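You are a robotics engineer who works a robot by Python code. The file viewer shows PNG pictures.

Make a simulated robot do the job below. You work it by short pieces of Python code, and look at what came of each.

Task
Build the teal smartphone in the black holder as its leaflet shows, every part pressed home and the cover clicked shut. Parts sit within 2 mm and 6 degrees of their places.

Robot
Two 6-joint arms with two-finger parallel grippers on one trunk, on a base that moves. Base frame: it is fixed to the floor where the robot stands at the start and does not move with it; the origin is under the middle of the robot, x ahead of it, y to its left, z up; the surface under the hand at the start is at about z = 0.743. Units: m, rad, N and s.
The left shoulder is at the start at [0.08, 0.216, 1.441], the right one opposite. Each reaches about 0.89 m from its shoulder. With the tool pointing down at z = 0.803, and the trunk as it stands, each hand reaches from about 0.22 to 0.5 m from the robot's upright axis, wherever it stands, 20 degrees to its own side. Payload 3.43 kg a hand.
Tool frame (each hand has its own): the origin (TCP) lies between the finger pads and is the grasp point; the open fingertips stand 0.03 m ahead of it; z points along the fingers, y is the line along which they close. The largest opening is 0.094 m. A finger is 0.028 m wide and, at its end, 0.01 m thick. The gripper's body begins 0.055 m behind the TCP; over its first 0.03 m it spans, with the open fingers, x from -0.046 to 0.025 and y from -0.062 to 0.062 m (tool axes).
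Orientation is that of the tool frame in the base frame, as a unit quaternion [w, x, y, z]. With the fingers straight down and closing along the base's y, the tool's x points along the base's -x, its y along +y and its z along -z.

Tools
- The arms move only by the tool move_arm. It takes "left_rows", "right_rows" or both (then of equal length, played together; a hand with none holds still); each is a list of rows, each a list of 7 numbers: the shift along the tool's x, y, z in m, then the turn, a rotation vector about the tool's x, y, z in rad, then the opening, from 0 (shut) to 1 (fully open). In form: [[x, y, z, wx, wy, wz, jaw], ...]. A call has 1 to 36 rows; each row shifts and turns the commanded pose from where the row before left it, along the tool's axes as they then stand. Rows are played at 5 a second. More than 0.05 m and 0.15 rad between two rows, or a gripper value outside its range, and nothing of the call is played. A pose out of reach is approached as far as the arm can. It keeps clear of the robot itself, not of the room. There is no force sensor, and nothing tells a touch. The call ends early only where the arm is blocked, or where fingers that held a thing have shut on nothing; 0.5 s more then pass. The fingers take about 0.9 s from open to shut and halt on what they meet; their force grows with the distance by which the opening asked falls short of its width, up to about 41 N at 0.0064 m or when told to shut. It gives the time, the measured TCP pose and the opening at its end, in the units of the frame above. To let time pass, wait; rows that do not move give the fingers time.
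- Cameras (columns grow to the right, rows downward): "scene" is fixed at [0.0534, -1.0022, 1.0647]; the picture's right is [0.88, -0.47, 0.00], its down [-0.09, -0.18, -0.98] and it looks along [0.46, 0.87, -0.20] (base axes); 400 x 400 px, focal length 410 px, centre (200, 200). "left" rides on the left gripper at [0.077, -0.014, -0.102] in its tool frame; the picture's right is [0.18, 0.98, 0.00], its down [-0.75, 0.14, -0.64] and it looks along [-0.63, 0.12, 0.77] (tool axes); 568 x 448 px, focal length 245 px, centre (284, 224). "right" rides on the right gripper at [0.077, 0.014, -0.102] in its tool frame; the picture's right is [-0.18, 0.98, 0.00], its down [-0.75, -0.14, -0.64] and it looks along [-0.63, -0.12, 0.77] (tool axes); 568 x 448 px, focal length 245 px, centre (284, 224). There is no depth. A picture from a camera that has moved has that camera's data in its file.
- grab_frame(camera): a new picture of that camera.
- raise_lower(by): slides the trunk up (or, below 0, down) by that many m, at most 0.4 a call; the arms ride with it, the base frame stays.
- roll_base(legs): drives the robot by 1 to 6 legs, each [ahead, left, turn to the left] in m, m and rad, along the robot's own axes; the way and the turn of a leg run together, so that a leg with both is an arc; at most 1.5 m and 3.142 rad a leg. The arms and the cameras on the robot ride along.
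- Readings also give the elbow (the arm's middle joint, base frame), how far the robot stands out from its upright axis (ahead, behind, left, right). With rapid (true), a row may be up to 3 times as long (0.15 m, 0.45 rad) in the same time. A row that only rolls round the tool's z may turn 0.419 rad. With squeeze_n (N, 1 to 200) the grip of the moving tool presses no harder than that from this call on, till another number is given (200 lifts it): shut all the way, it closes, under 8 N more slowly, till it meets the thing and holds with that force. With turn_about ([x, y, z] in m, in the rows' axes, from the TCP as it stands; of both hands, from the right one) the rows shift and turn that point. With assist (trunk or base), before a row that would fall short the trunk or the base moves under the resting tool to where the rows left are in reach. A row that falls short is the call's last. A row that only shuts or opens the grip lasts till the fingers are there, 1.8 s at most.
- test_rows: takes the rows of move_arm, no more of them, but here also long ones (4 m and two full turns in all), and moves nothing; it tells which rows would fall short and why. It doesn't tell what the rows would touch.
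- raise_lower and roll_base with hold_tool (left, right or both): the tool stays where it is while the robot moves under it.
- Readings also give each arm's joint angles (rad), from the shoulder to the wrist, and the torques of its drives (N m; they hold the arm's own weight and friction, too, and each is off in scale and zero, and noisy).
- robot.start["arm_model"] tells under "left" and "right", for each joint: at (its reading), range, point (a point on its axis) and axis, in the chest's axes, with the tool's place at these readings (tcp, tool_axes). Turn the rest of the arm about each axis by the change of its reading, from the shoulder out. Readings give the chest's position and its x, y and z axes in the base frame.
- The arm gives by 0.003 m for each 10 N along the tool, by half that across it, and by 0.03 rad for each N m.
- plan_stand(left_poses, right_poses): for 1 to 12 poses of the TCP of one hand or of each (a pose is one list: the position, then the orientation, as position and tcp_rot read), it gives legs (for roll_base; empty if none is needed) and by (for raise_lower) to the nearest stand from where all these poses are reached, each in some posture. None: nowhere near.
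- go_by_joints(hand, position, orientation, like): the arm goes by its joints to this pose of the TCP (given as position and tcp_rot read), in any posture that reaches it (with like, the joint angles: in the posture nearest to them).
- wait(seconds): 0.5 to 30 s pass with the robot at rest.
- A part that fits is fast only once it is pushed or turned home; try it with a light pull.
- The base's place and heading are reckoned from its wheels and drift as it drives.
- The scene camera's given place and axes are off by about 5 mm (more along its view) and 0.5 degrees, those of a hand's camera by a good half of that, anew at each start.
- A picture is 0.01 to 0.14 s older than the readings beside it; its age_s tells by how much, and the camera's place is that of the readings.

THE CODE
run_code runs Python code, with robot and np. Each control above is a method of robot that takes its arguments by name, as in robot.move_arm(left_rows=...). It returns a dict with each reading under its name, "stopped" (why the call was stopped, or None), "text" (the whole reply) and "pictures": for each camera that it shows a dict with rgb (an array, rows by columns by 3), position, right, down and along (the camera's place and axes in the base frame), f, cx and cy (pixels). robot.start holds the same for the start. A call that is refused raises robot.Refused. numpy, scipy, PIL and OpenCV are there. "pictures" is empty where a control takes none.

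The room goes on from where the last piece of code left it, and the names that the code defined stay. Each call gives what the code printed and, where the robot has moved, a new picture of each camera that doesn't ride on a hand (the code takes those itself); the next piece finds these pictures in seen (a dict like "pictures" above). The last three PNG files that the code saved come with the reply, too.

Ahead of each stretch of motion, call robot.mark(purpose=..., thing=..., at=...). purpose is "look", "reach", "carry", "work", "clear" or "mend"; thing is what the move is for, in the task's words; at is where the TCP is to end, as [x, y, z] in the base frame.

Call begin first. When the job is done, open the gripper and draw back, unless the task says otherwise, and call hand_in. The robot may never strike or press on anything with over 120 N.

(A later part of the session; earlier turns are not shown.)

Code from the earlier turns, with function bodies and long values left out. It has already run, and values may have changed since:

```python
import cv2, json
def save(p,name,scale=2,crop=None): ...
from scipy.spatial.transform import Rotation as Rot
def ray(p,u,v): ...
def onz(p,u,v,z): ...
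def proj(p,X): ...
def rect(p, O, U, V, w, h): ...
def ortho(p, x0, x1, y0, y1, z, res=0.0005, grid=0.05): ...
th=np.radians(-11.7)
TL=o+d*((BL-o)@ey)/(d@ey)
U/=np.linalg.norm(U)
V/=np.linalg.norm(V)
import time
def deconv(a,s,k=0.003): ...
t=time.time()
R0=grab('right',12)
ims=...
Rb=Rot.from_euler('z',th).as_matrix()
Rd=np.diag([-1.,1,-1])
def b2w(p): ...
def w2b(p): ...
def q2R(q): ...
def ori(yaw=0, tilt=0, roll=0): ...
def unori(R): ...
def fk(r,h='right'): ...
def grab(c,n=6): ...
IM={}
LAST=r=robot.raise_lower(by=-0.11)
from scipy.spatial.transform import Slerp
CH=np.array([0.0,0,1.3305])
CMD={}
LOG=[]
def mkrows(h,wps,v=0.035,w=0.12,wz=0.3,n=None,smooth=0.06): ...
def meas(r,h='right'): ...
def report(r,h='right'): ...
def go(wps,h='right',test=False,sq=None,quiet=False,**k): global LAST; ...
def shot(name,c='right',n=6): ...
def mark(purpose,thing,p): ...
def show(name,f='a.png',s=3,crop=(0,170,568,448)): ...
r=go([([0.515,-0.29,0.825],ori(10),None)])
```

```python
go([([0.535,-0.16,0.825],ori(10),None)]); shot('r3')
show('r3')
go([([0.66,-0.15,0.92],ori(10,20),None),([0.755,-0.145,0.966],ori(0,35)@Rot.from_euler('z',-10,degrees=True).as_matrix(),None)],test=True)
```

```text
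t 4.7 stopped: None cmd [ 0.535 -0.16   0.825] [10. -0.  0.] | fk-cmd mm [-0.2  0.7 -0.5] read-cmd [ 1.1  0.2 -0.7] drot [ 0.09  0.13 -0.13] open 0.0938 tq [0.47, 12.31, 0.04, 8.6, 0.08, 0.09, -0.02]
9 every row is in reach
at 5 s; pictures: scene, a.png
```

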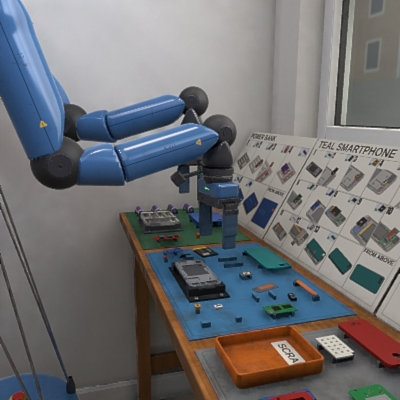

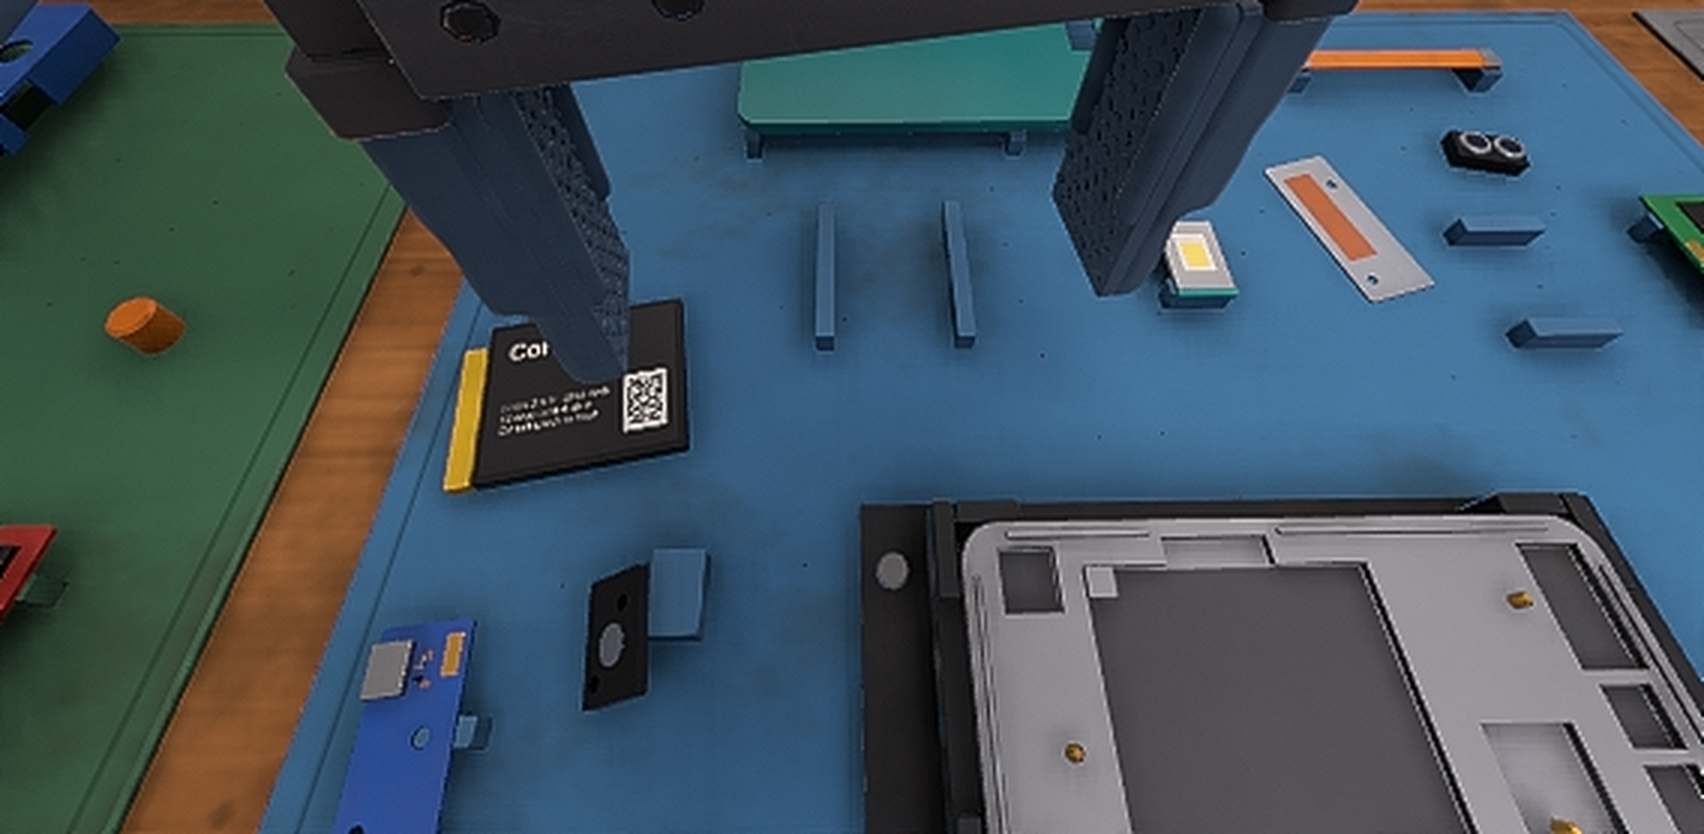

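```python
shot('s3','scene'); shot('l3','left')
a=[ortho(IM[k],0.42,0.68,-0.28,-0.03,0.75,res=0.0005) for k in ['l0','l1','l3','r0','r2','r3']]
save(np.vstack([np.hstack(a[:3]),np.hstack(a[3:])]),'a.png',1)
save(np.vstack([IM[k]['rgb'][220:300,150:310] for k in ['s0','s3']]),'b.png',7)
```

```text
at 5 s; pictures: a.png, b.png
```

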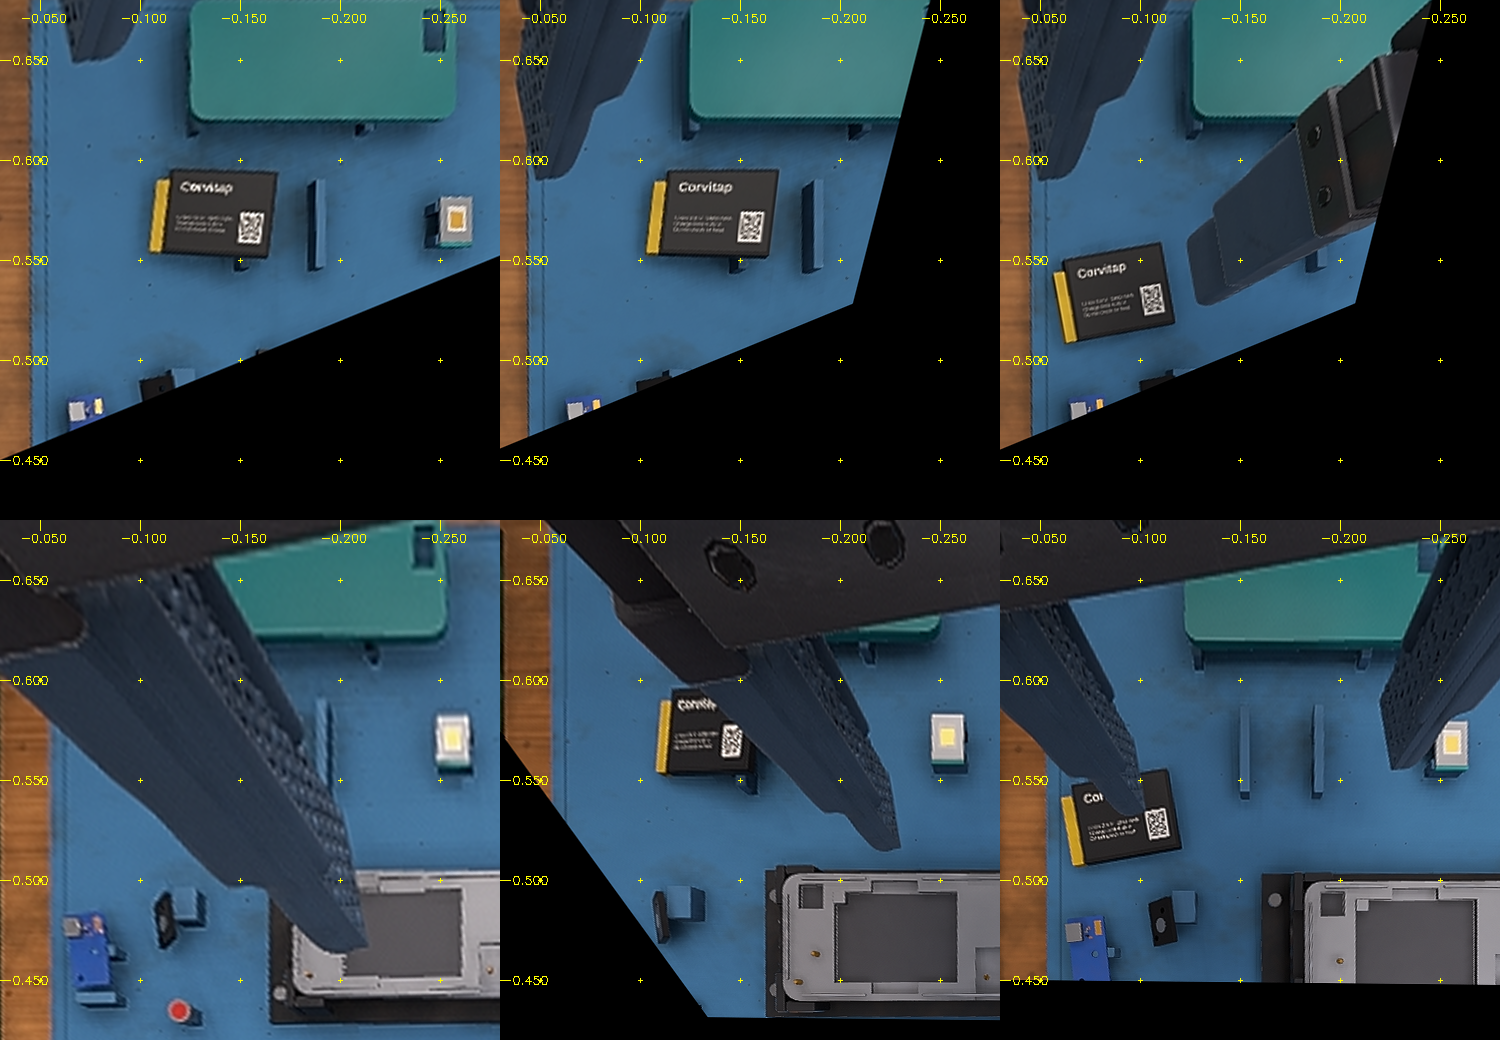

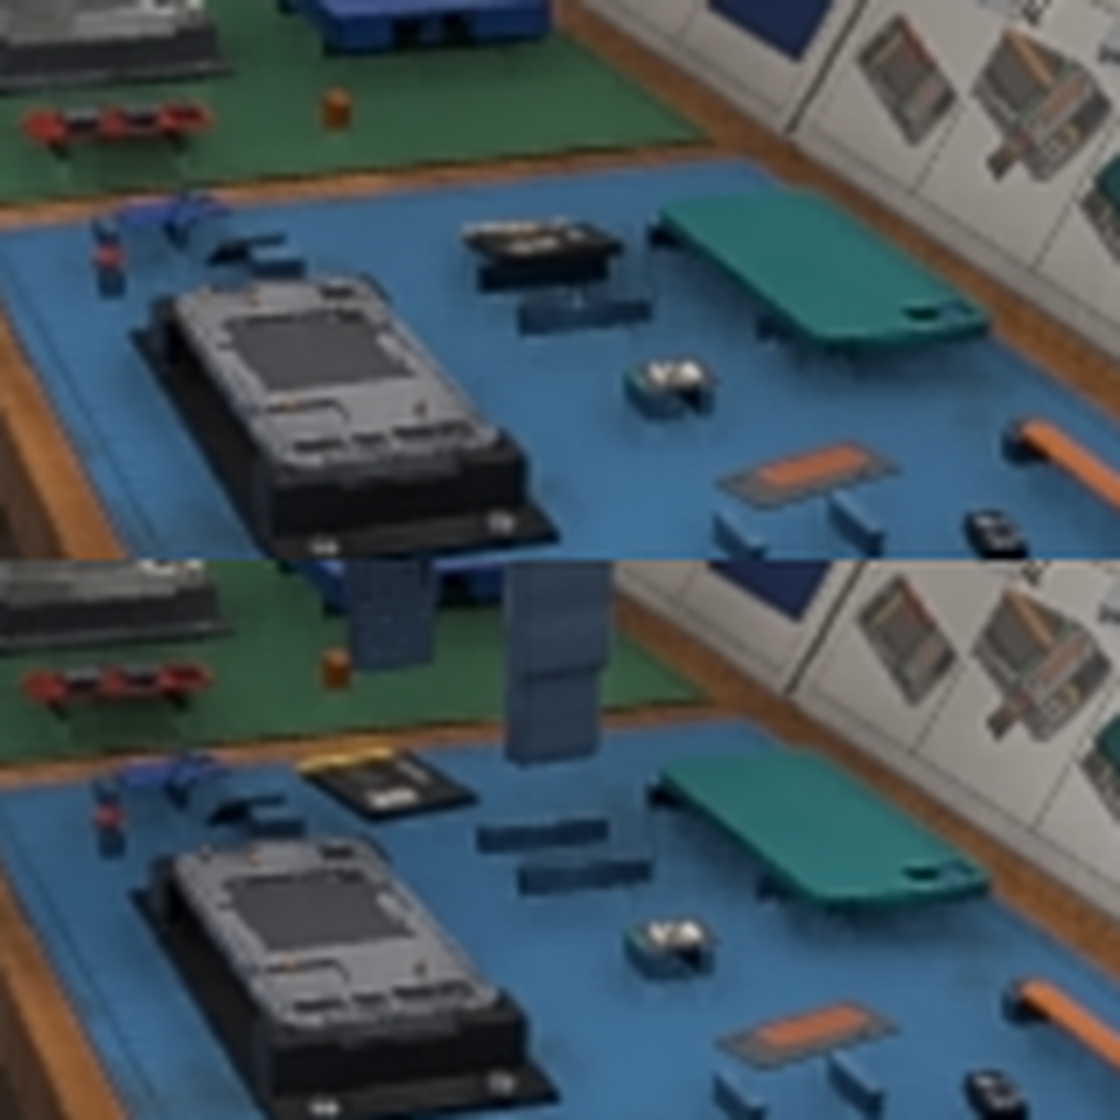

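```python
Rl=ori(0,35)@Rot.from_euler('z',-10,degrees=True).as_matrix()
go([([0.665,-0.15,0.875],ori(0,25)@Rot.from_euler('z',-10,degrees=True).as_matrix(),None)]); shot('r4')
go([([0.755,-0.145,0.966],Rl,None)]); shot('r5')
TLb=w2b(TL)+[0.006,0,0];Ub=w2b(U);Vb=w2b(V)
def leaf(k,u0,u1,v0,v1,res=0.0002):
    return rect(IM[k],TLb+Ub*u0+Vb*v0,Ub*res,Vb*res,int((u1-u0)/res),int((v1-v0)/res))
save(leaf('r4',0,0.28,0.17,0.3,0.00018),'a.png',1)
save(leaf('r5',0,0.28,0.02,0.22,0.00018),'b.png',1)
show('r4','c.png')
```

```text
t 6.3 stopped: None cmd [ 0.665 -0.15   0.875] [11.  24.6 -4.6] | fk-cmd mm [ 0.4 -0.1  1.1] read-cmd [ 0.9 -0.6 -0.4] drot [-0.14  0.03 -0.09] open 0.0938 tq [-0.18, 15.82, 0.06, 9.24, -0.14, 0.79, 0.05]
t 7.7 stopped: None cmd [ 0.755 -0.145  0.966] [12.1 34.4 -6.9] | fk-cmd mm [ 0.6 -1.4 -0.7] read-cmd [ 1.5 -1.2 -1.6] drot [ 0.  -0.1 -0.1] open 0.0938 tq [-0.52, 20.53, 0.2, 8.53, -0.14, 0.85, 0.03]
at 8 s; pictures: scene, a.png, b.png, c.png
```

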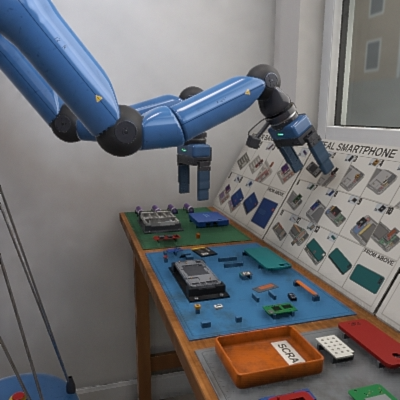

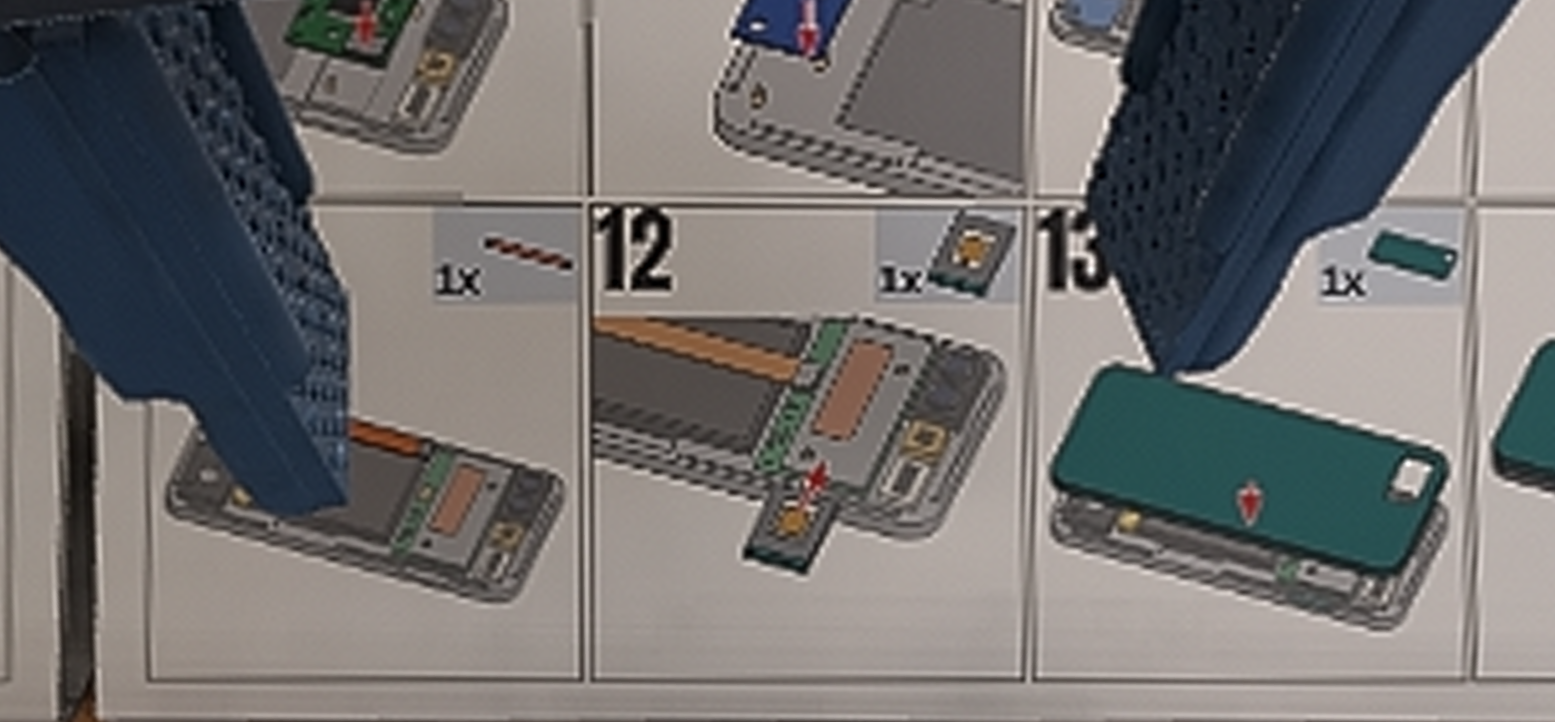

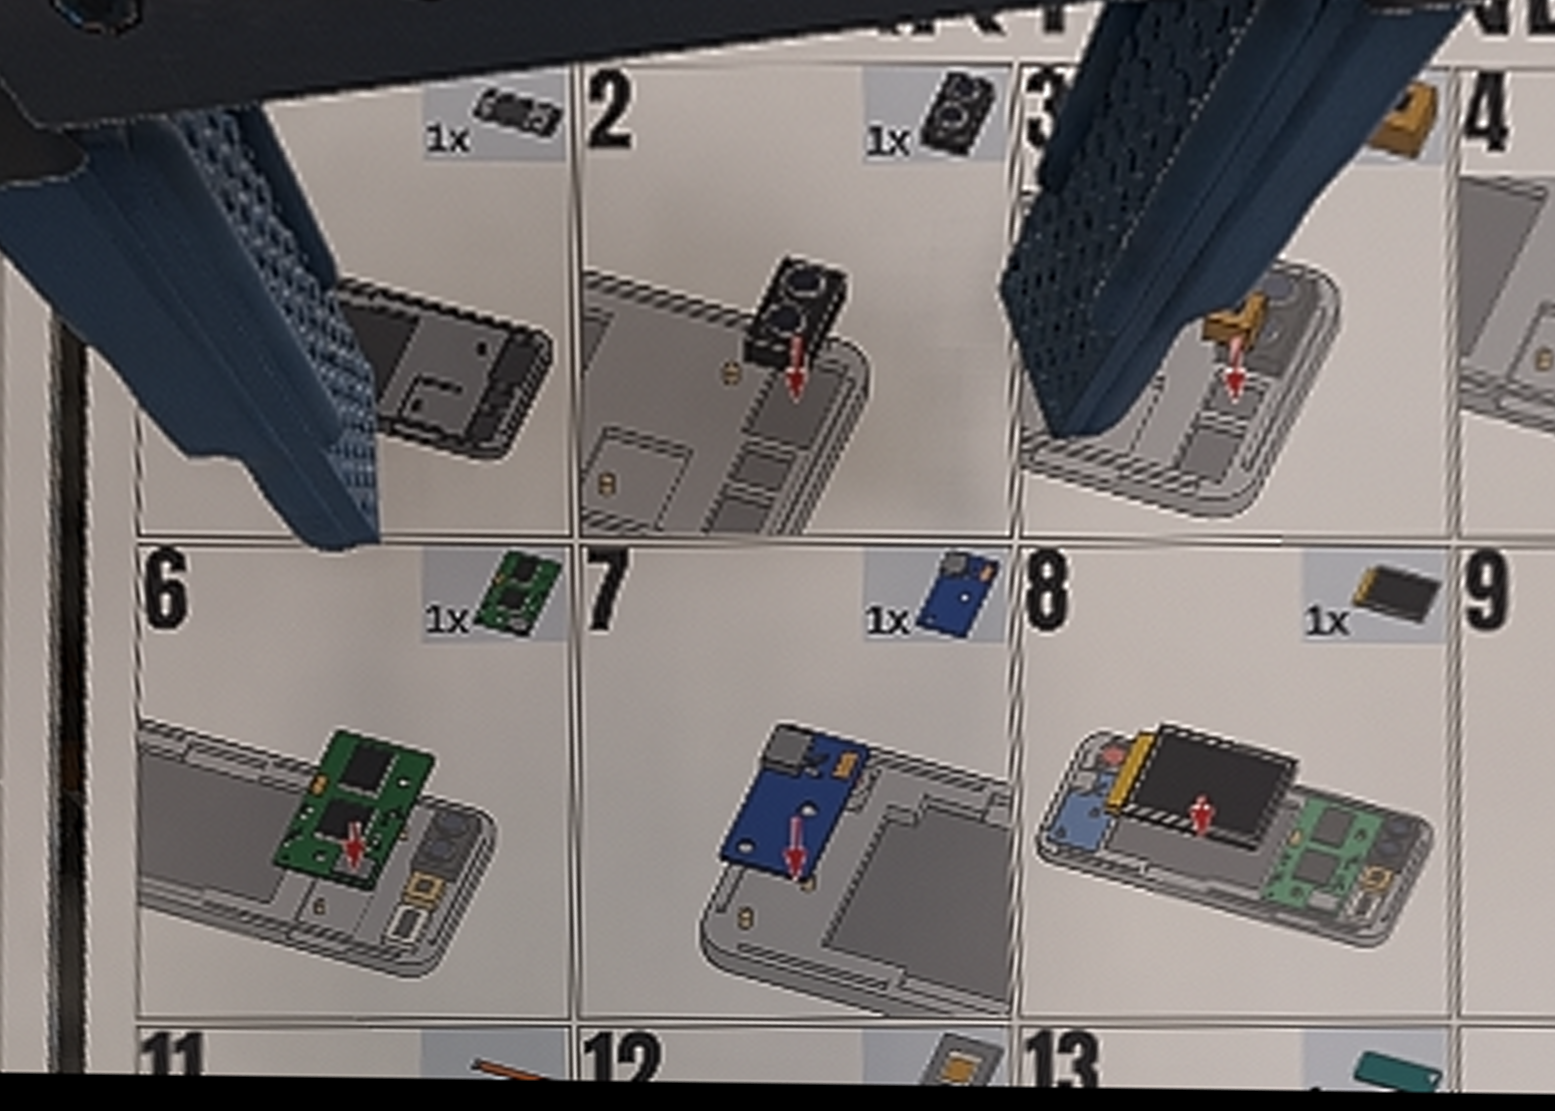

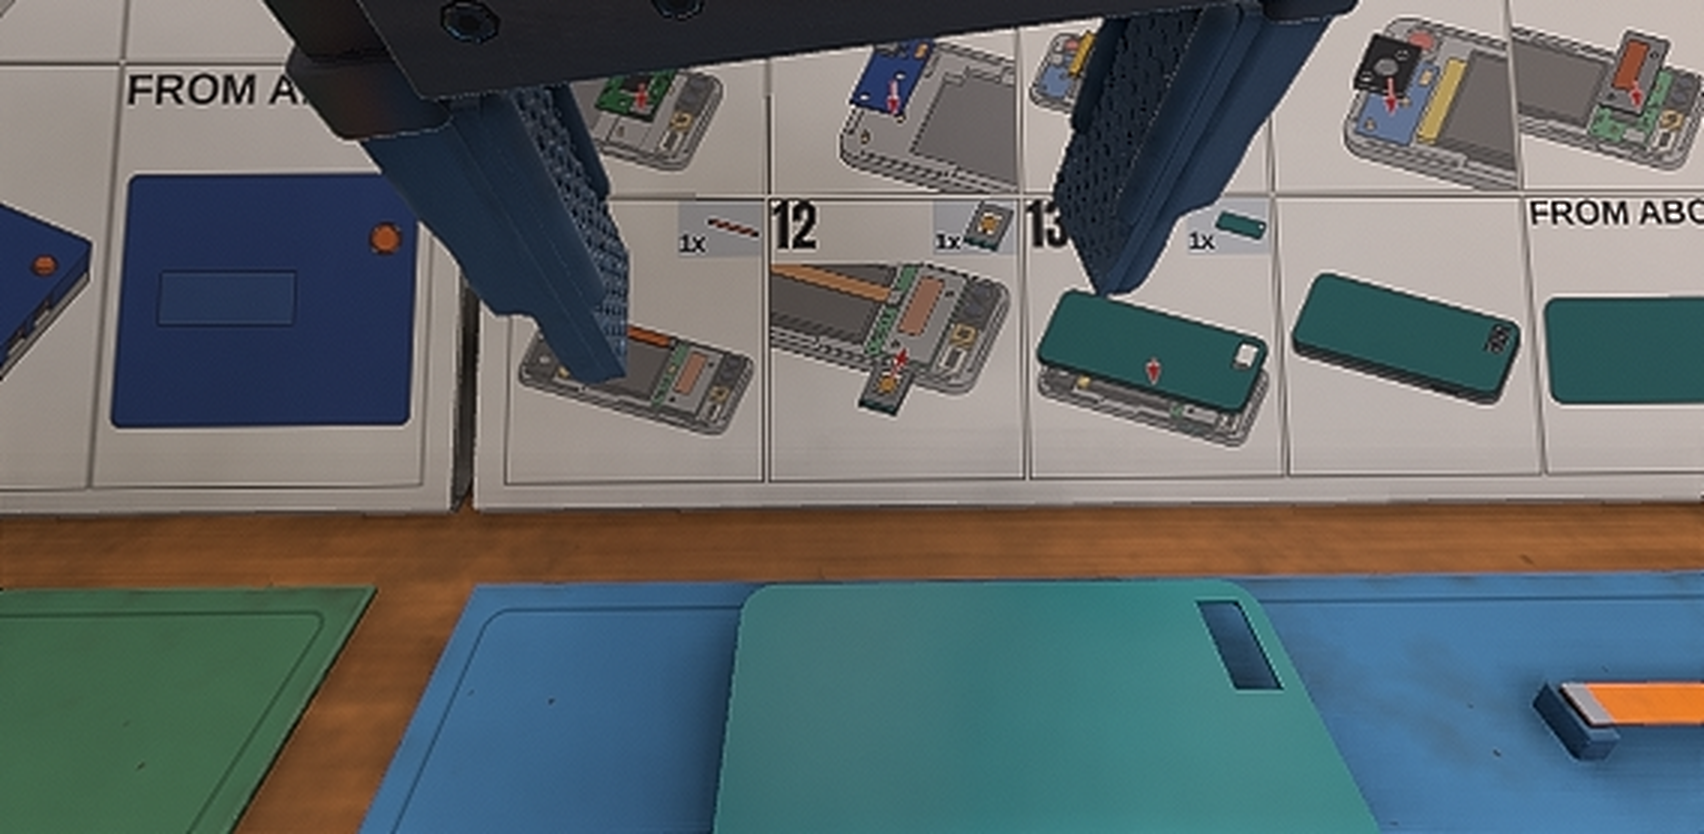

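```python
mark('look','leaflet',[0.755,-0.385,0.966])
go([([0.755,-0.275,0.966],Rl,None)]); shot('r6')
go([([0.755,-0.385,0.966],Rl,None)]); shot('r7')
save(leaf('r6',0.15,0.43,0.02,0.22,0.00018),'a.png',1)
save(leaf('r7',0.24,0.44,0.02,0.22,0.00016),'b.png',1)
```

```text
t 9.3 stopped: None cmd [ 0.755 -0.275  0.966] [12.1 34.4 -6.9] | fk-cmd mm [ 1.2 -0.1 -0.4] read-cmd [ 1.6  0.7 -2.6] drot [ 0.07  0.17 -0.08] open 0.0938 tq [-0.27, 19.45, 0.06, 9.25, 0.0, 0.89, 0.04]
t 10.6 stopped: None cmd [ 0.755 -0.385  0.966] [12.1 34.4 -6.9] | fk-cmd mm [-0.5 -0.6 -0.2] read-cmd [ 1.1 -1.4 -0.5] drot [ 0.09  0.06 -0.07] open 0.0938 tq [-0.3, 21.15, 0.08, 9.2, 0.16, 0.92, 0.04]
at 11 s; pictures: scene, a.png, b.png
```

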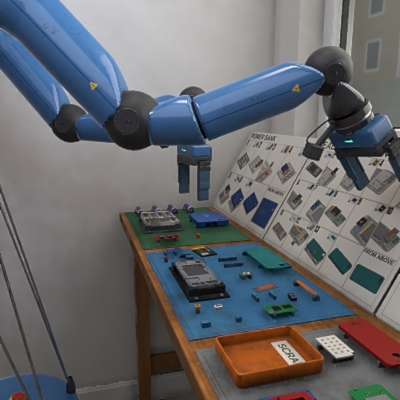

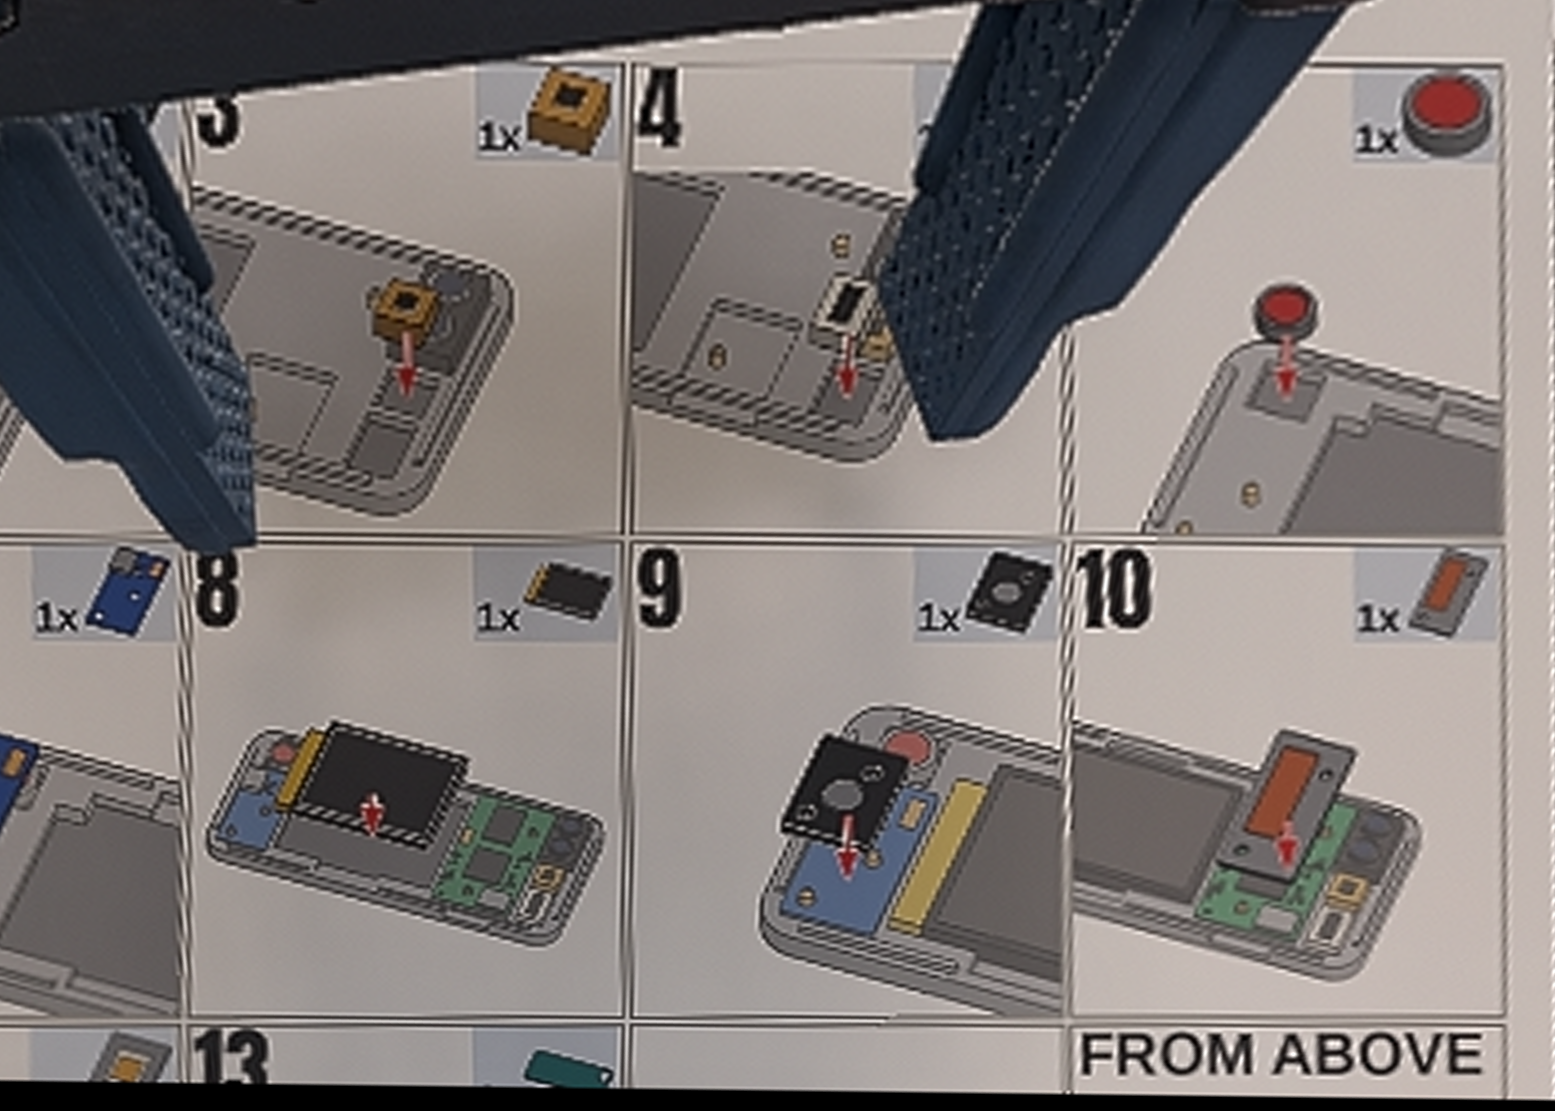

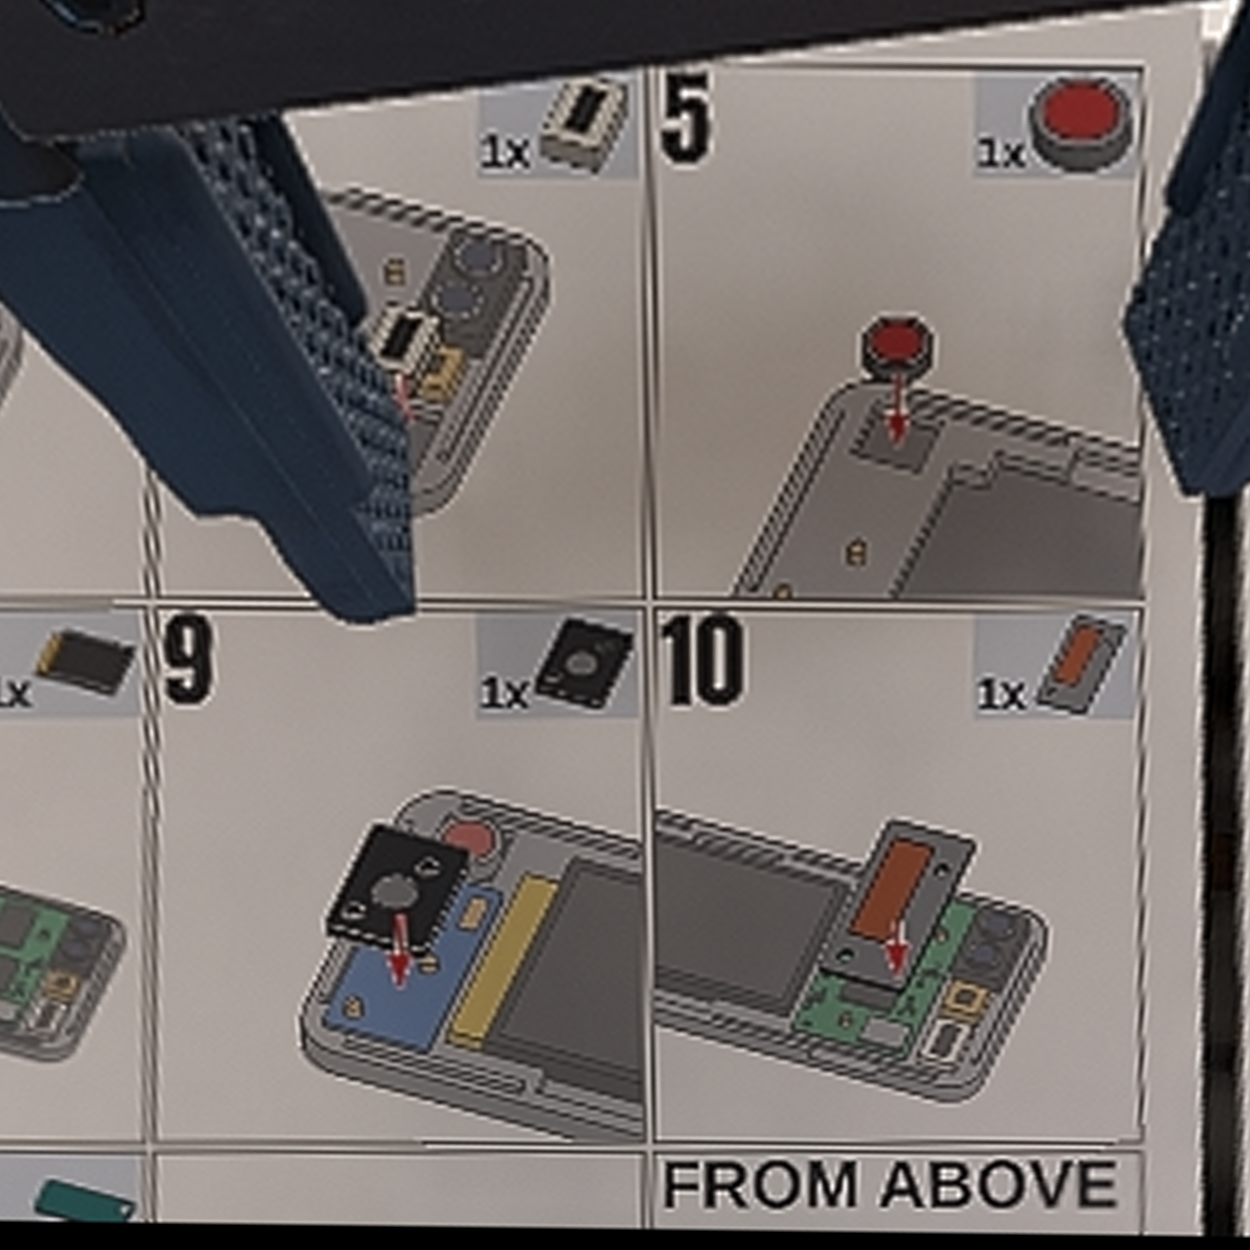

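```python
mark('reach','twin camera',[0.612,-0.367,0.78])
go([([0.645,-0.365,0.845],ori(10),None)]); shot('r8')
show('r8')
save(IM['r2']['rgb'][::-1,::-1],'b.png',9,crop=(200,295,370,448))
save(IM['r2']['rgb'][::-1,::-1],'c.png',9,crop=(50,295,220,448))
```

```text
t 12.5 stopped: None cmd [ 0.645 -0.365  0.845] [10. -0.  0.] | fk-cmd mm [-0.8  0.6  0. ] read-cmd [-0.3 -0.  -0.8] drot [-0.09 -0.13 -0.02] open 0.0938 tq [-0.26, 20.08, 0.1, 8.69, -0.03, -0.1, 0.06]
at 12 s; pictures: scene, a.png, b.png, c.png
```

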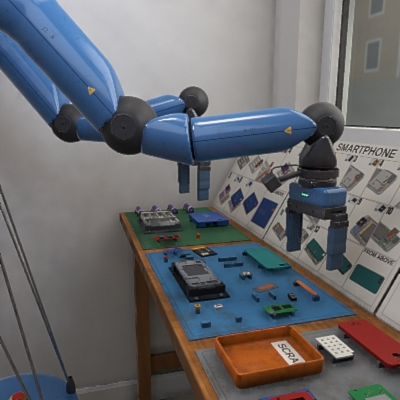

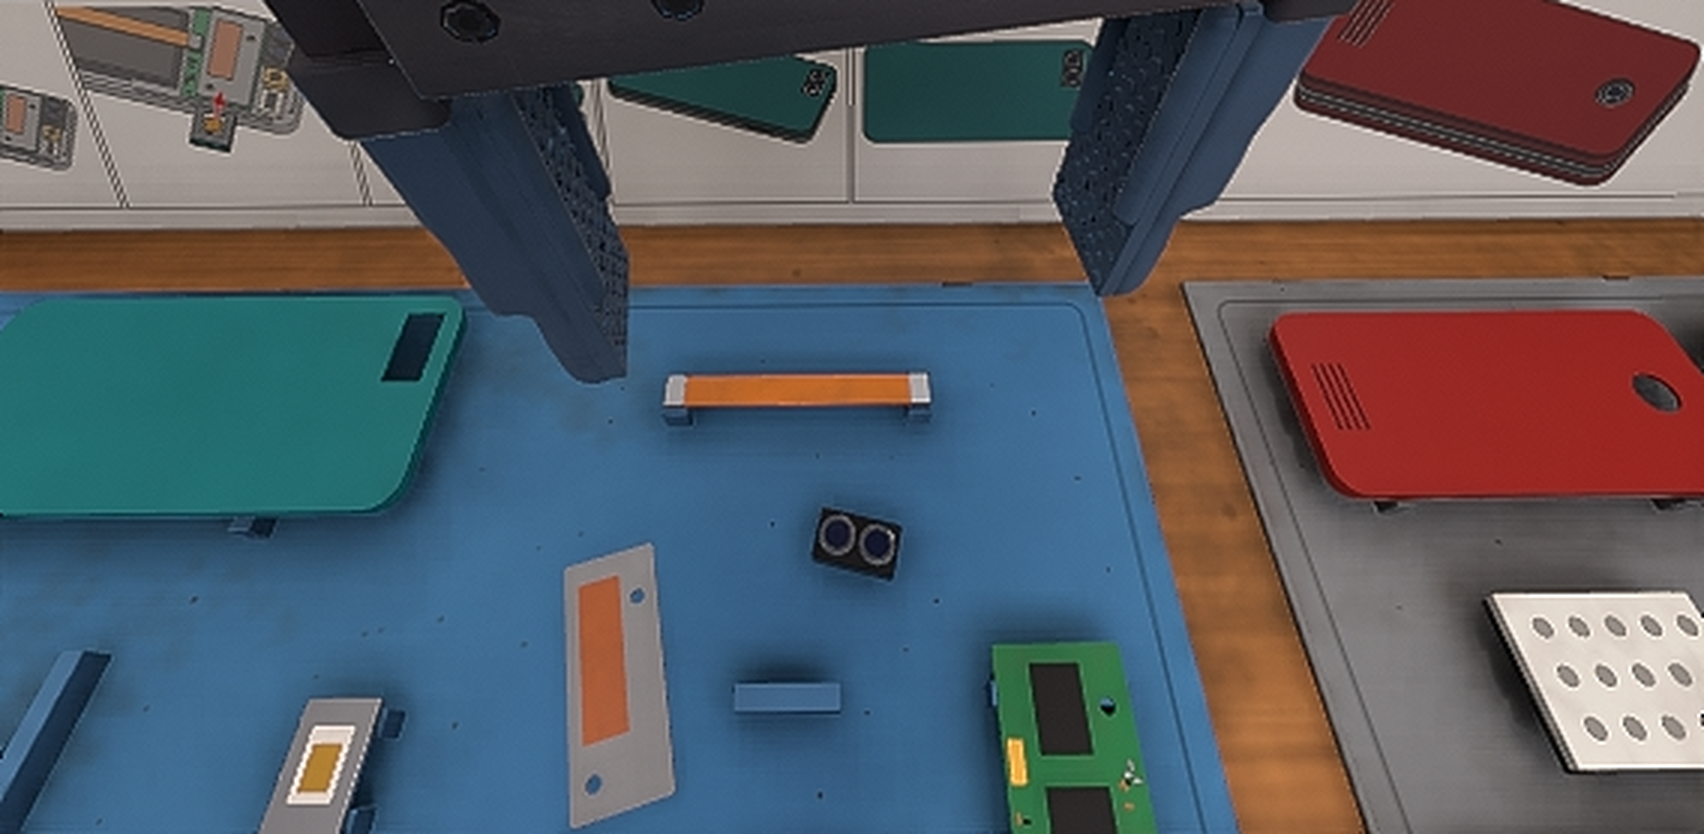

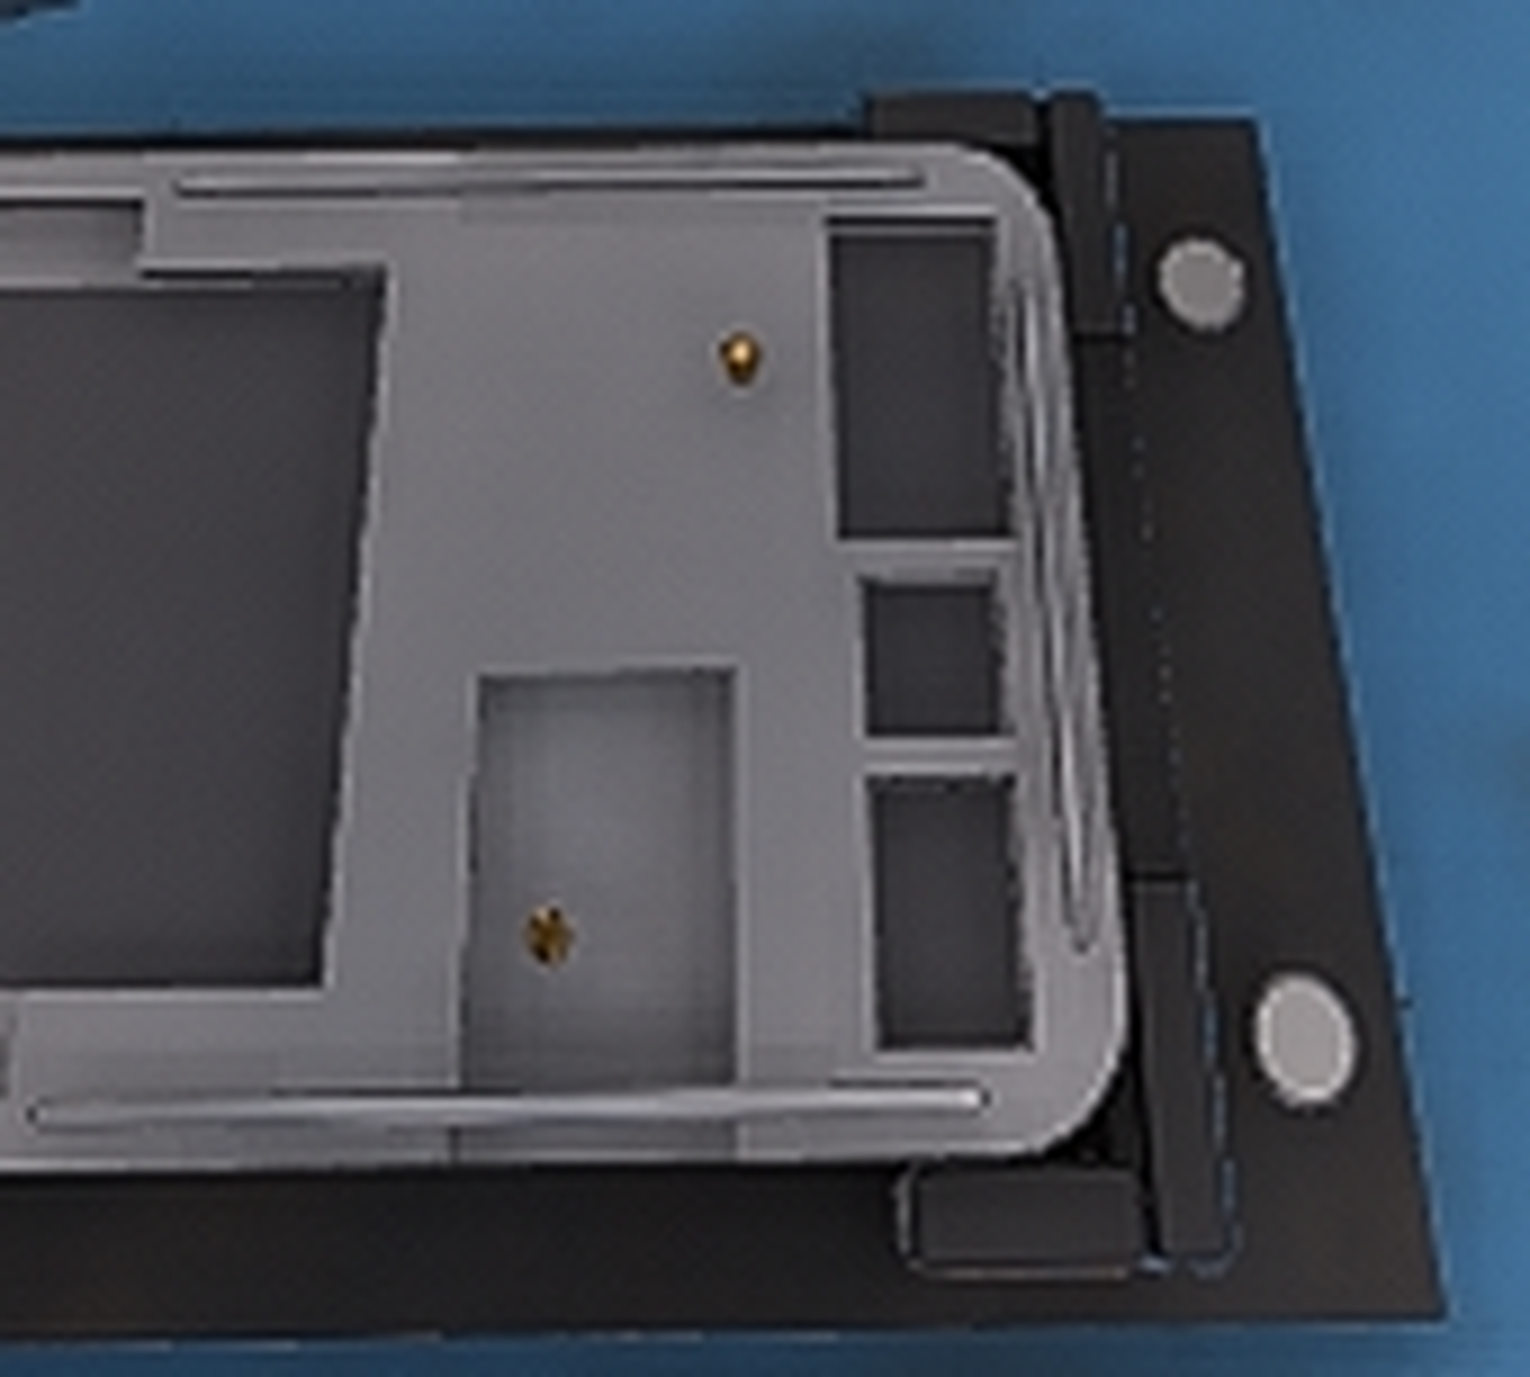

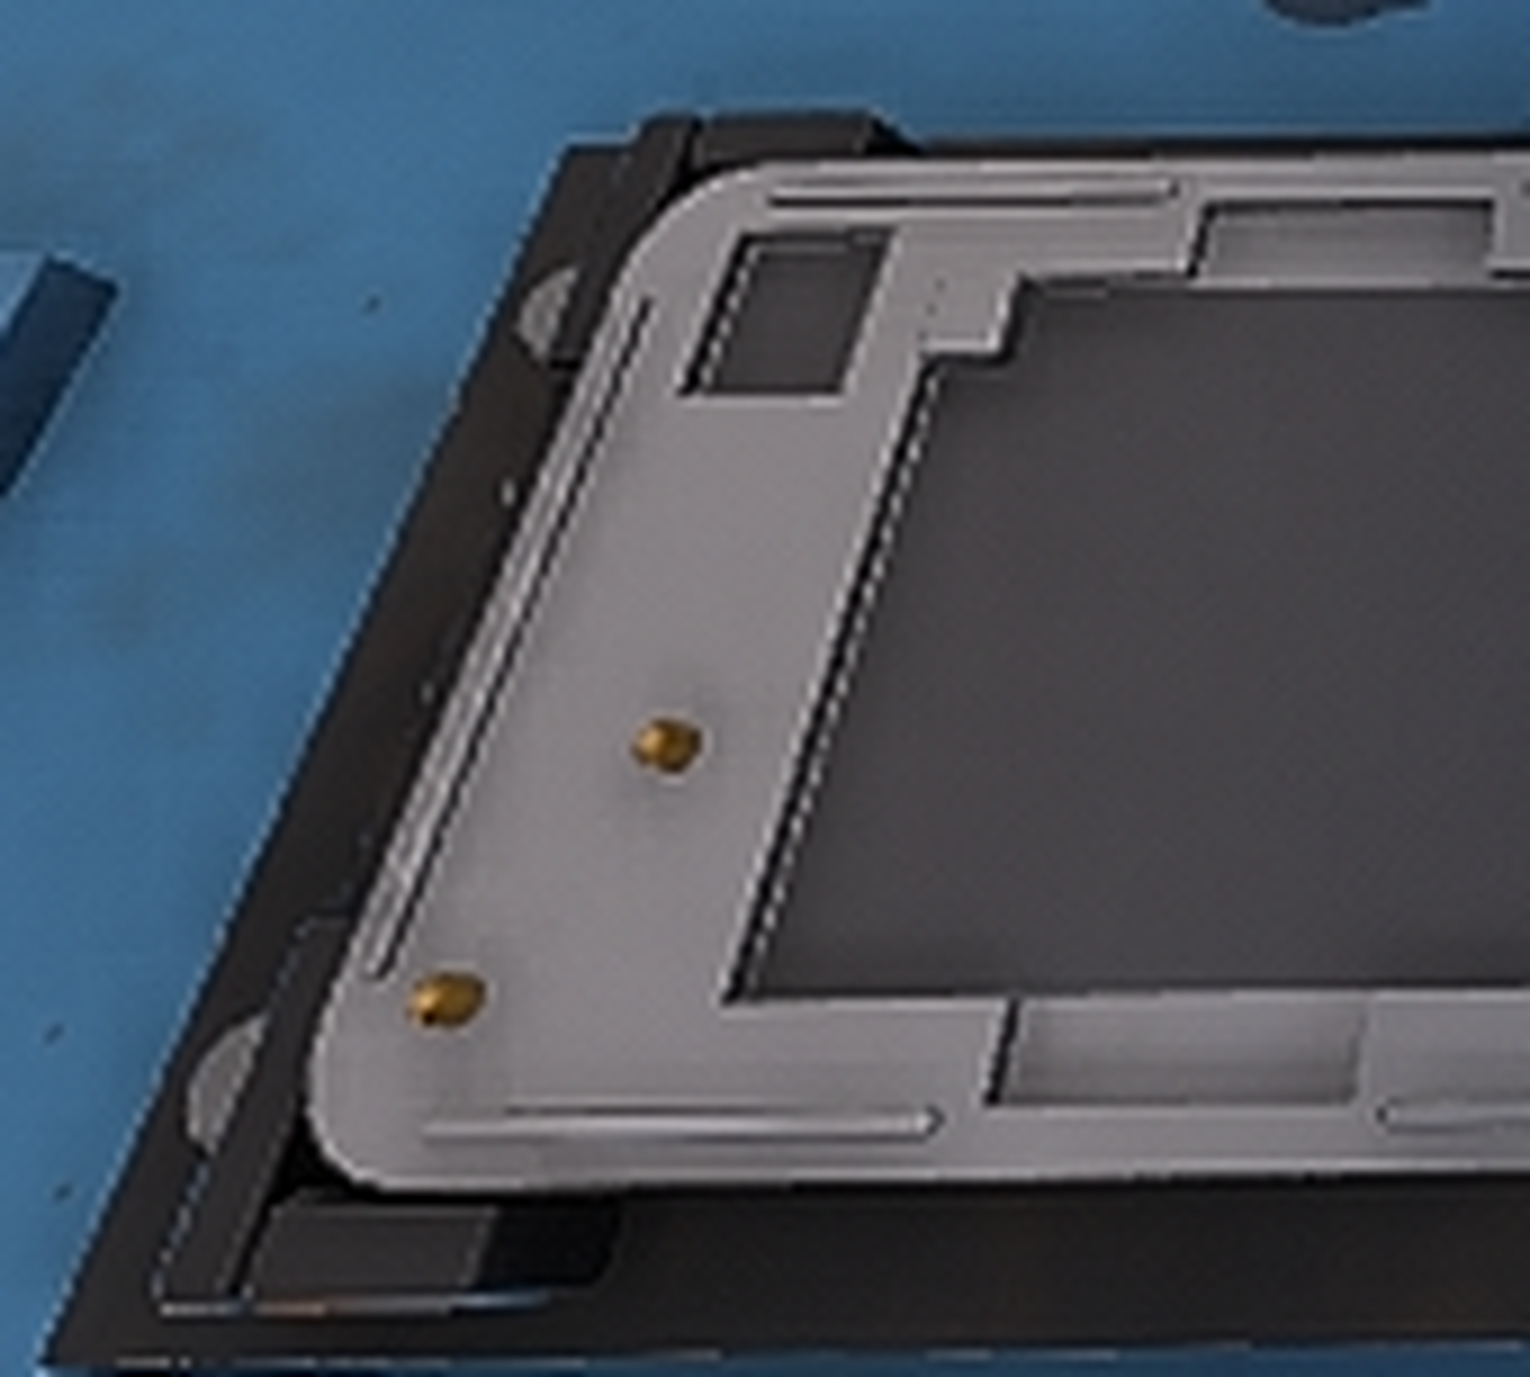

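```python
from scipy import ndimage as ndi
from scipy.optimize import least_squares
# nominal extrinsics from the given camera data
E=[];T_=[]
for k in ['r%d'%i for i in range(9)]:
    p=IM[k];c=p['cmd'];Rc=np.c_[p['right'],p['down'],p['along']]
    E.append(c['R'].T@Rc);T_.append(c['R'].T@(p['position']-c['p']))
    p['given']=(Rc,p['position'].copy())
RE0=Rot.from_matrix(E).mean().as_matrix(); TE0=np.array([0.077,0.014,-0.102])
for e,t in zip(E,T_): print(t*1e3,np.degrees(Rot.from_matrix(e@RE0.T).as_rotvec()))
print(RE0.T)
def specks(p,thr=0.10):
    a=p['rgb'].astype(np.float32); g=a[...,1]+a[...,2]
    bg=np.stack([cv2.medianBlur(p['rgb'][...,i].copy(),7) for i in range(3)],-1).astype(np.float32)
    b=bg[...,1]+bg[...,2]
    blue=(bg[...,2]>bg[...,0]*1.45)&(bg[...,2]>100)
    d=(b-g)/np.maximum(b,1); ds=cv2.GaussianBlur(d,(0,0),0.6)
    mx=(ds==ndi.maximum_filter(ds,5))&(ds>thr*0.6)&blue
    out=[]
    for v,u in zip(*np.nonzero(mx)):
        if v<4 or u<4 or v>443 or u>563: continue
        w=g[v-3:v+4,u-3:u+4]; ring=np.r_[w[0],w[-1],w[1:-1,0],w[1:-1,-1]]
        if ring.std()/ring.mean()>0.03 or ds[v,u]<3.5*ring.std()/ring.mean(): continue
        w=np.maximum(d[v-2:v+3,u-2:u+3]-0.02,0); yy,xx=np.mgrid[-2:3,-2:3]
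        out.append([u+0.5+(w*xx).sum()/w.sum(),v+0.5+(w*yy).sum()/w.sum(),ds[v,u]])
    return np.array(out).reshape(-1,3)
def setcam(p,Rc,t): p['right'],p['down'],p['along']=Rc.T.copy(); p['position']=np.array(t)
import matplotlib; 
```

```text
[  77.3   14.5 -101.6] [ 0.0533 -0.1076 -0.0392]
[  76.2   15.1 -102.4] [ 0.0796 -0.1075 -0.0929]
[  74.99     15.6923 -102.5   ] [-0.3442  0.1352 -0.0057]
[  76.611    14.8006 -100.3   ] [-0.1344  0.0608 -0.0275]
[  75.7479   13.1426 -100.5074] [0.2612 0.048  0.0055]
[ 76.1572  13.6633 -98.9794] [ 0.0241 -0.1297  0.0725]
[ 75.5324  15.5948 -99.638 ] [-0.0037  0.1627  0.0043]
[  77.2002   14.4949 -101.5089] [-0.0746 -0.0015  0.0209]
[  77.4611   15.0228 -100.9   ] [ 0.1388 -0.0604  0.0622]
[[-0.1843  0.9829 -0.0003]
 [-0.7536 -0.1415 -0.642 ]
 [-0.631  -0.1181  0.7667]]
Traceback (most recent call last):
  File "code12", line 29, in <module>
    import matplotlib;
    ^^^^^^^^^^^^^^^^^
ModuleNotFoundError: No module named 'matplotlib'
at 12 s; pictures: none, as the robot has not moved
```

```python
RE=RE0.copy();TE=TE0.copy();ZM=0.744
def camfromcmd(c): return c['R']@RE,c['p']+c['R']@TE
cols=[(255,0,0),(0,255,0),(255,255,0),(255,0,255),(0,255,255),(255,255,255)]
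im=ortho(IM['r0'],0.38,0.70,-0.46,-0.03,ZM,res=0.0003)//2
for k,col in zip(['r0','r1','r2','r3','r4','r8'],cols):
    p=IM[k]; setcam(p,*camfromcmd(p['cmd'])); p['sp']=specks(p); print(k,len(p['sp']))
    for u,v,s in p['sp']:
        X=onz(p,u,v,ZM); cv2.circle(im,(int((-0.03-X[1])/0.0003),int((0.70-X[0])/0.0003)),3,col,1)
save(im,'a.png',1)
```

```text
r0 2
r1 4
r2 15
r3 16
r4 4
r8 20
at 12 s; pictures: a.png
```

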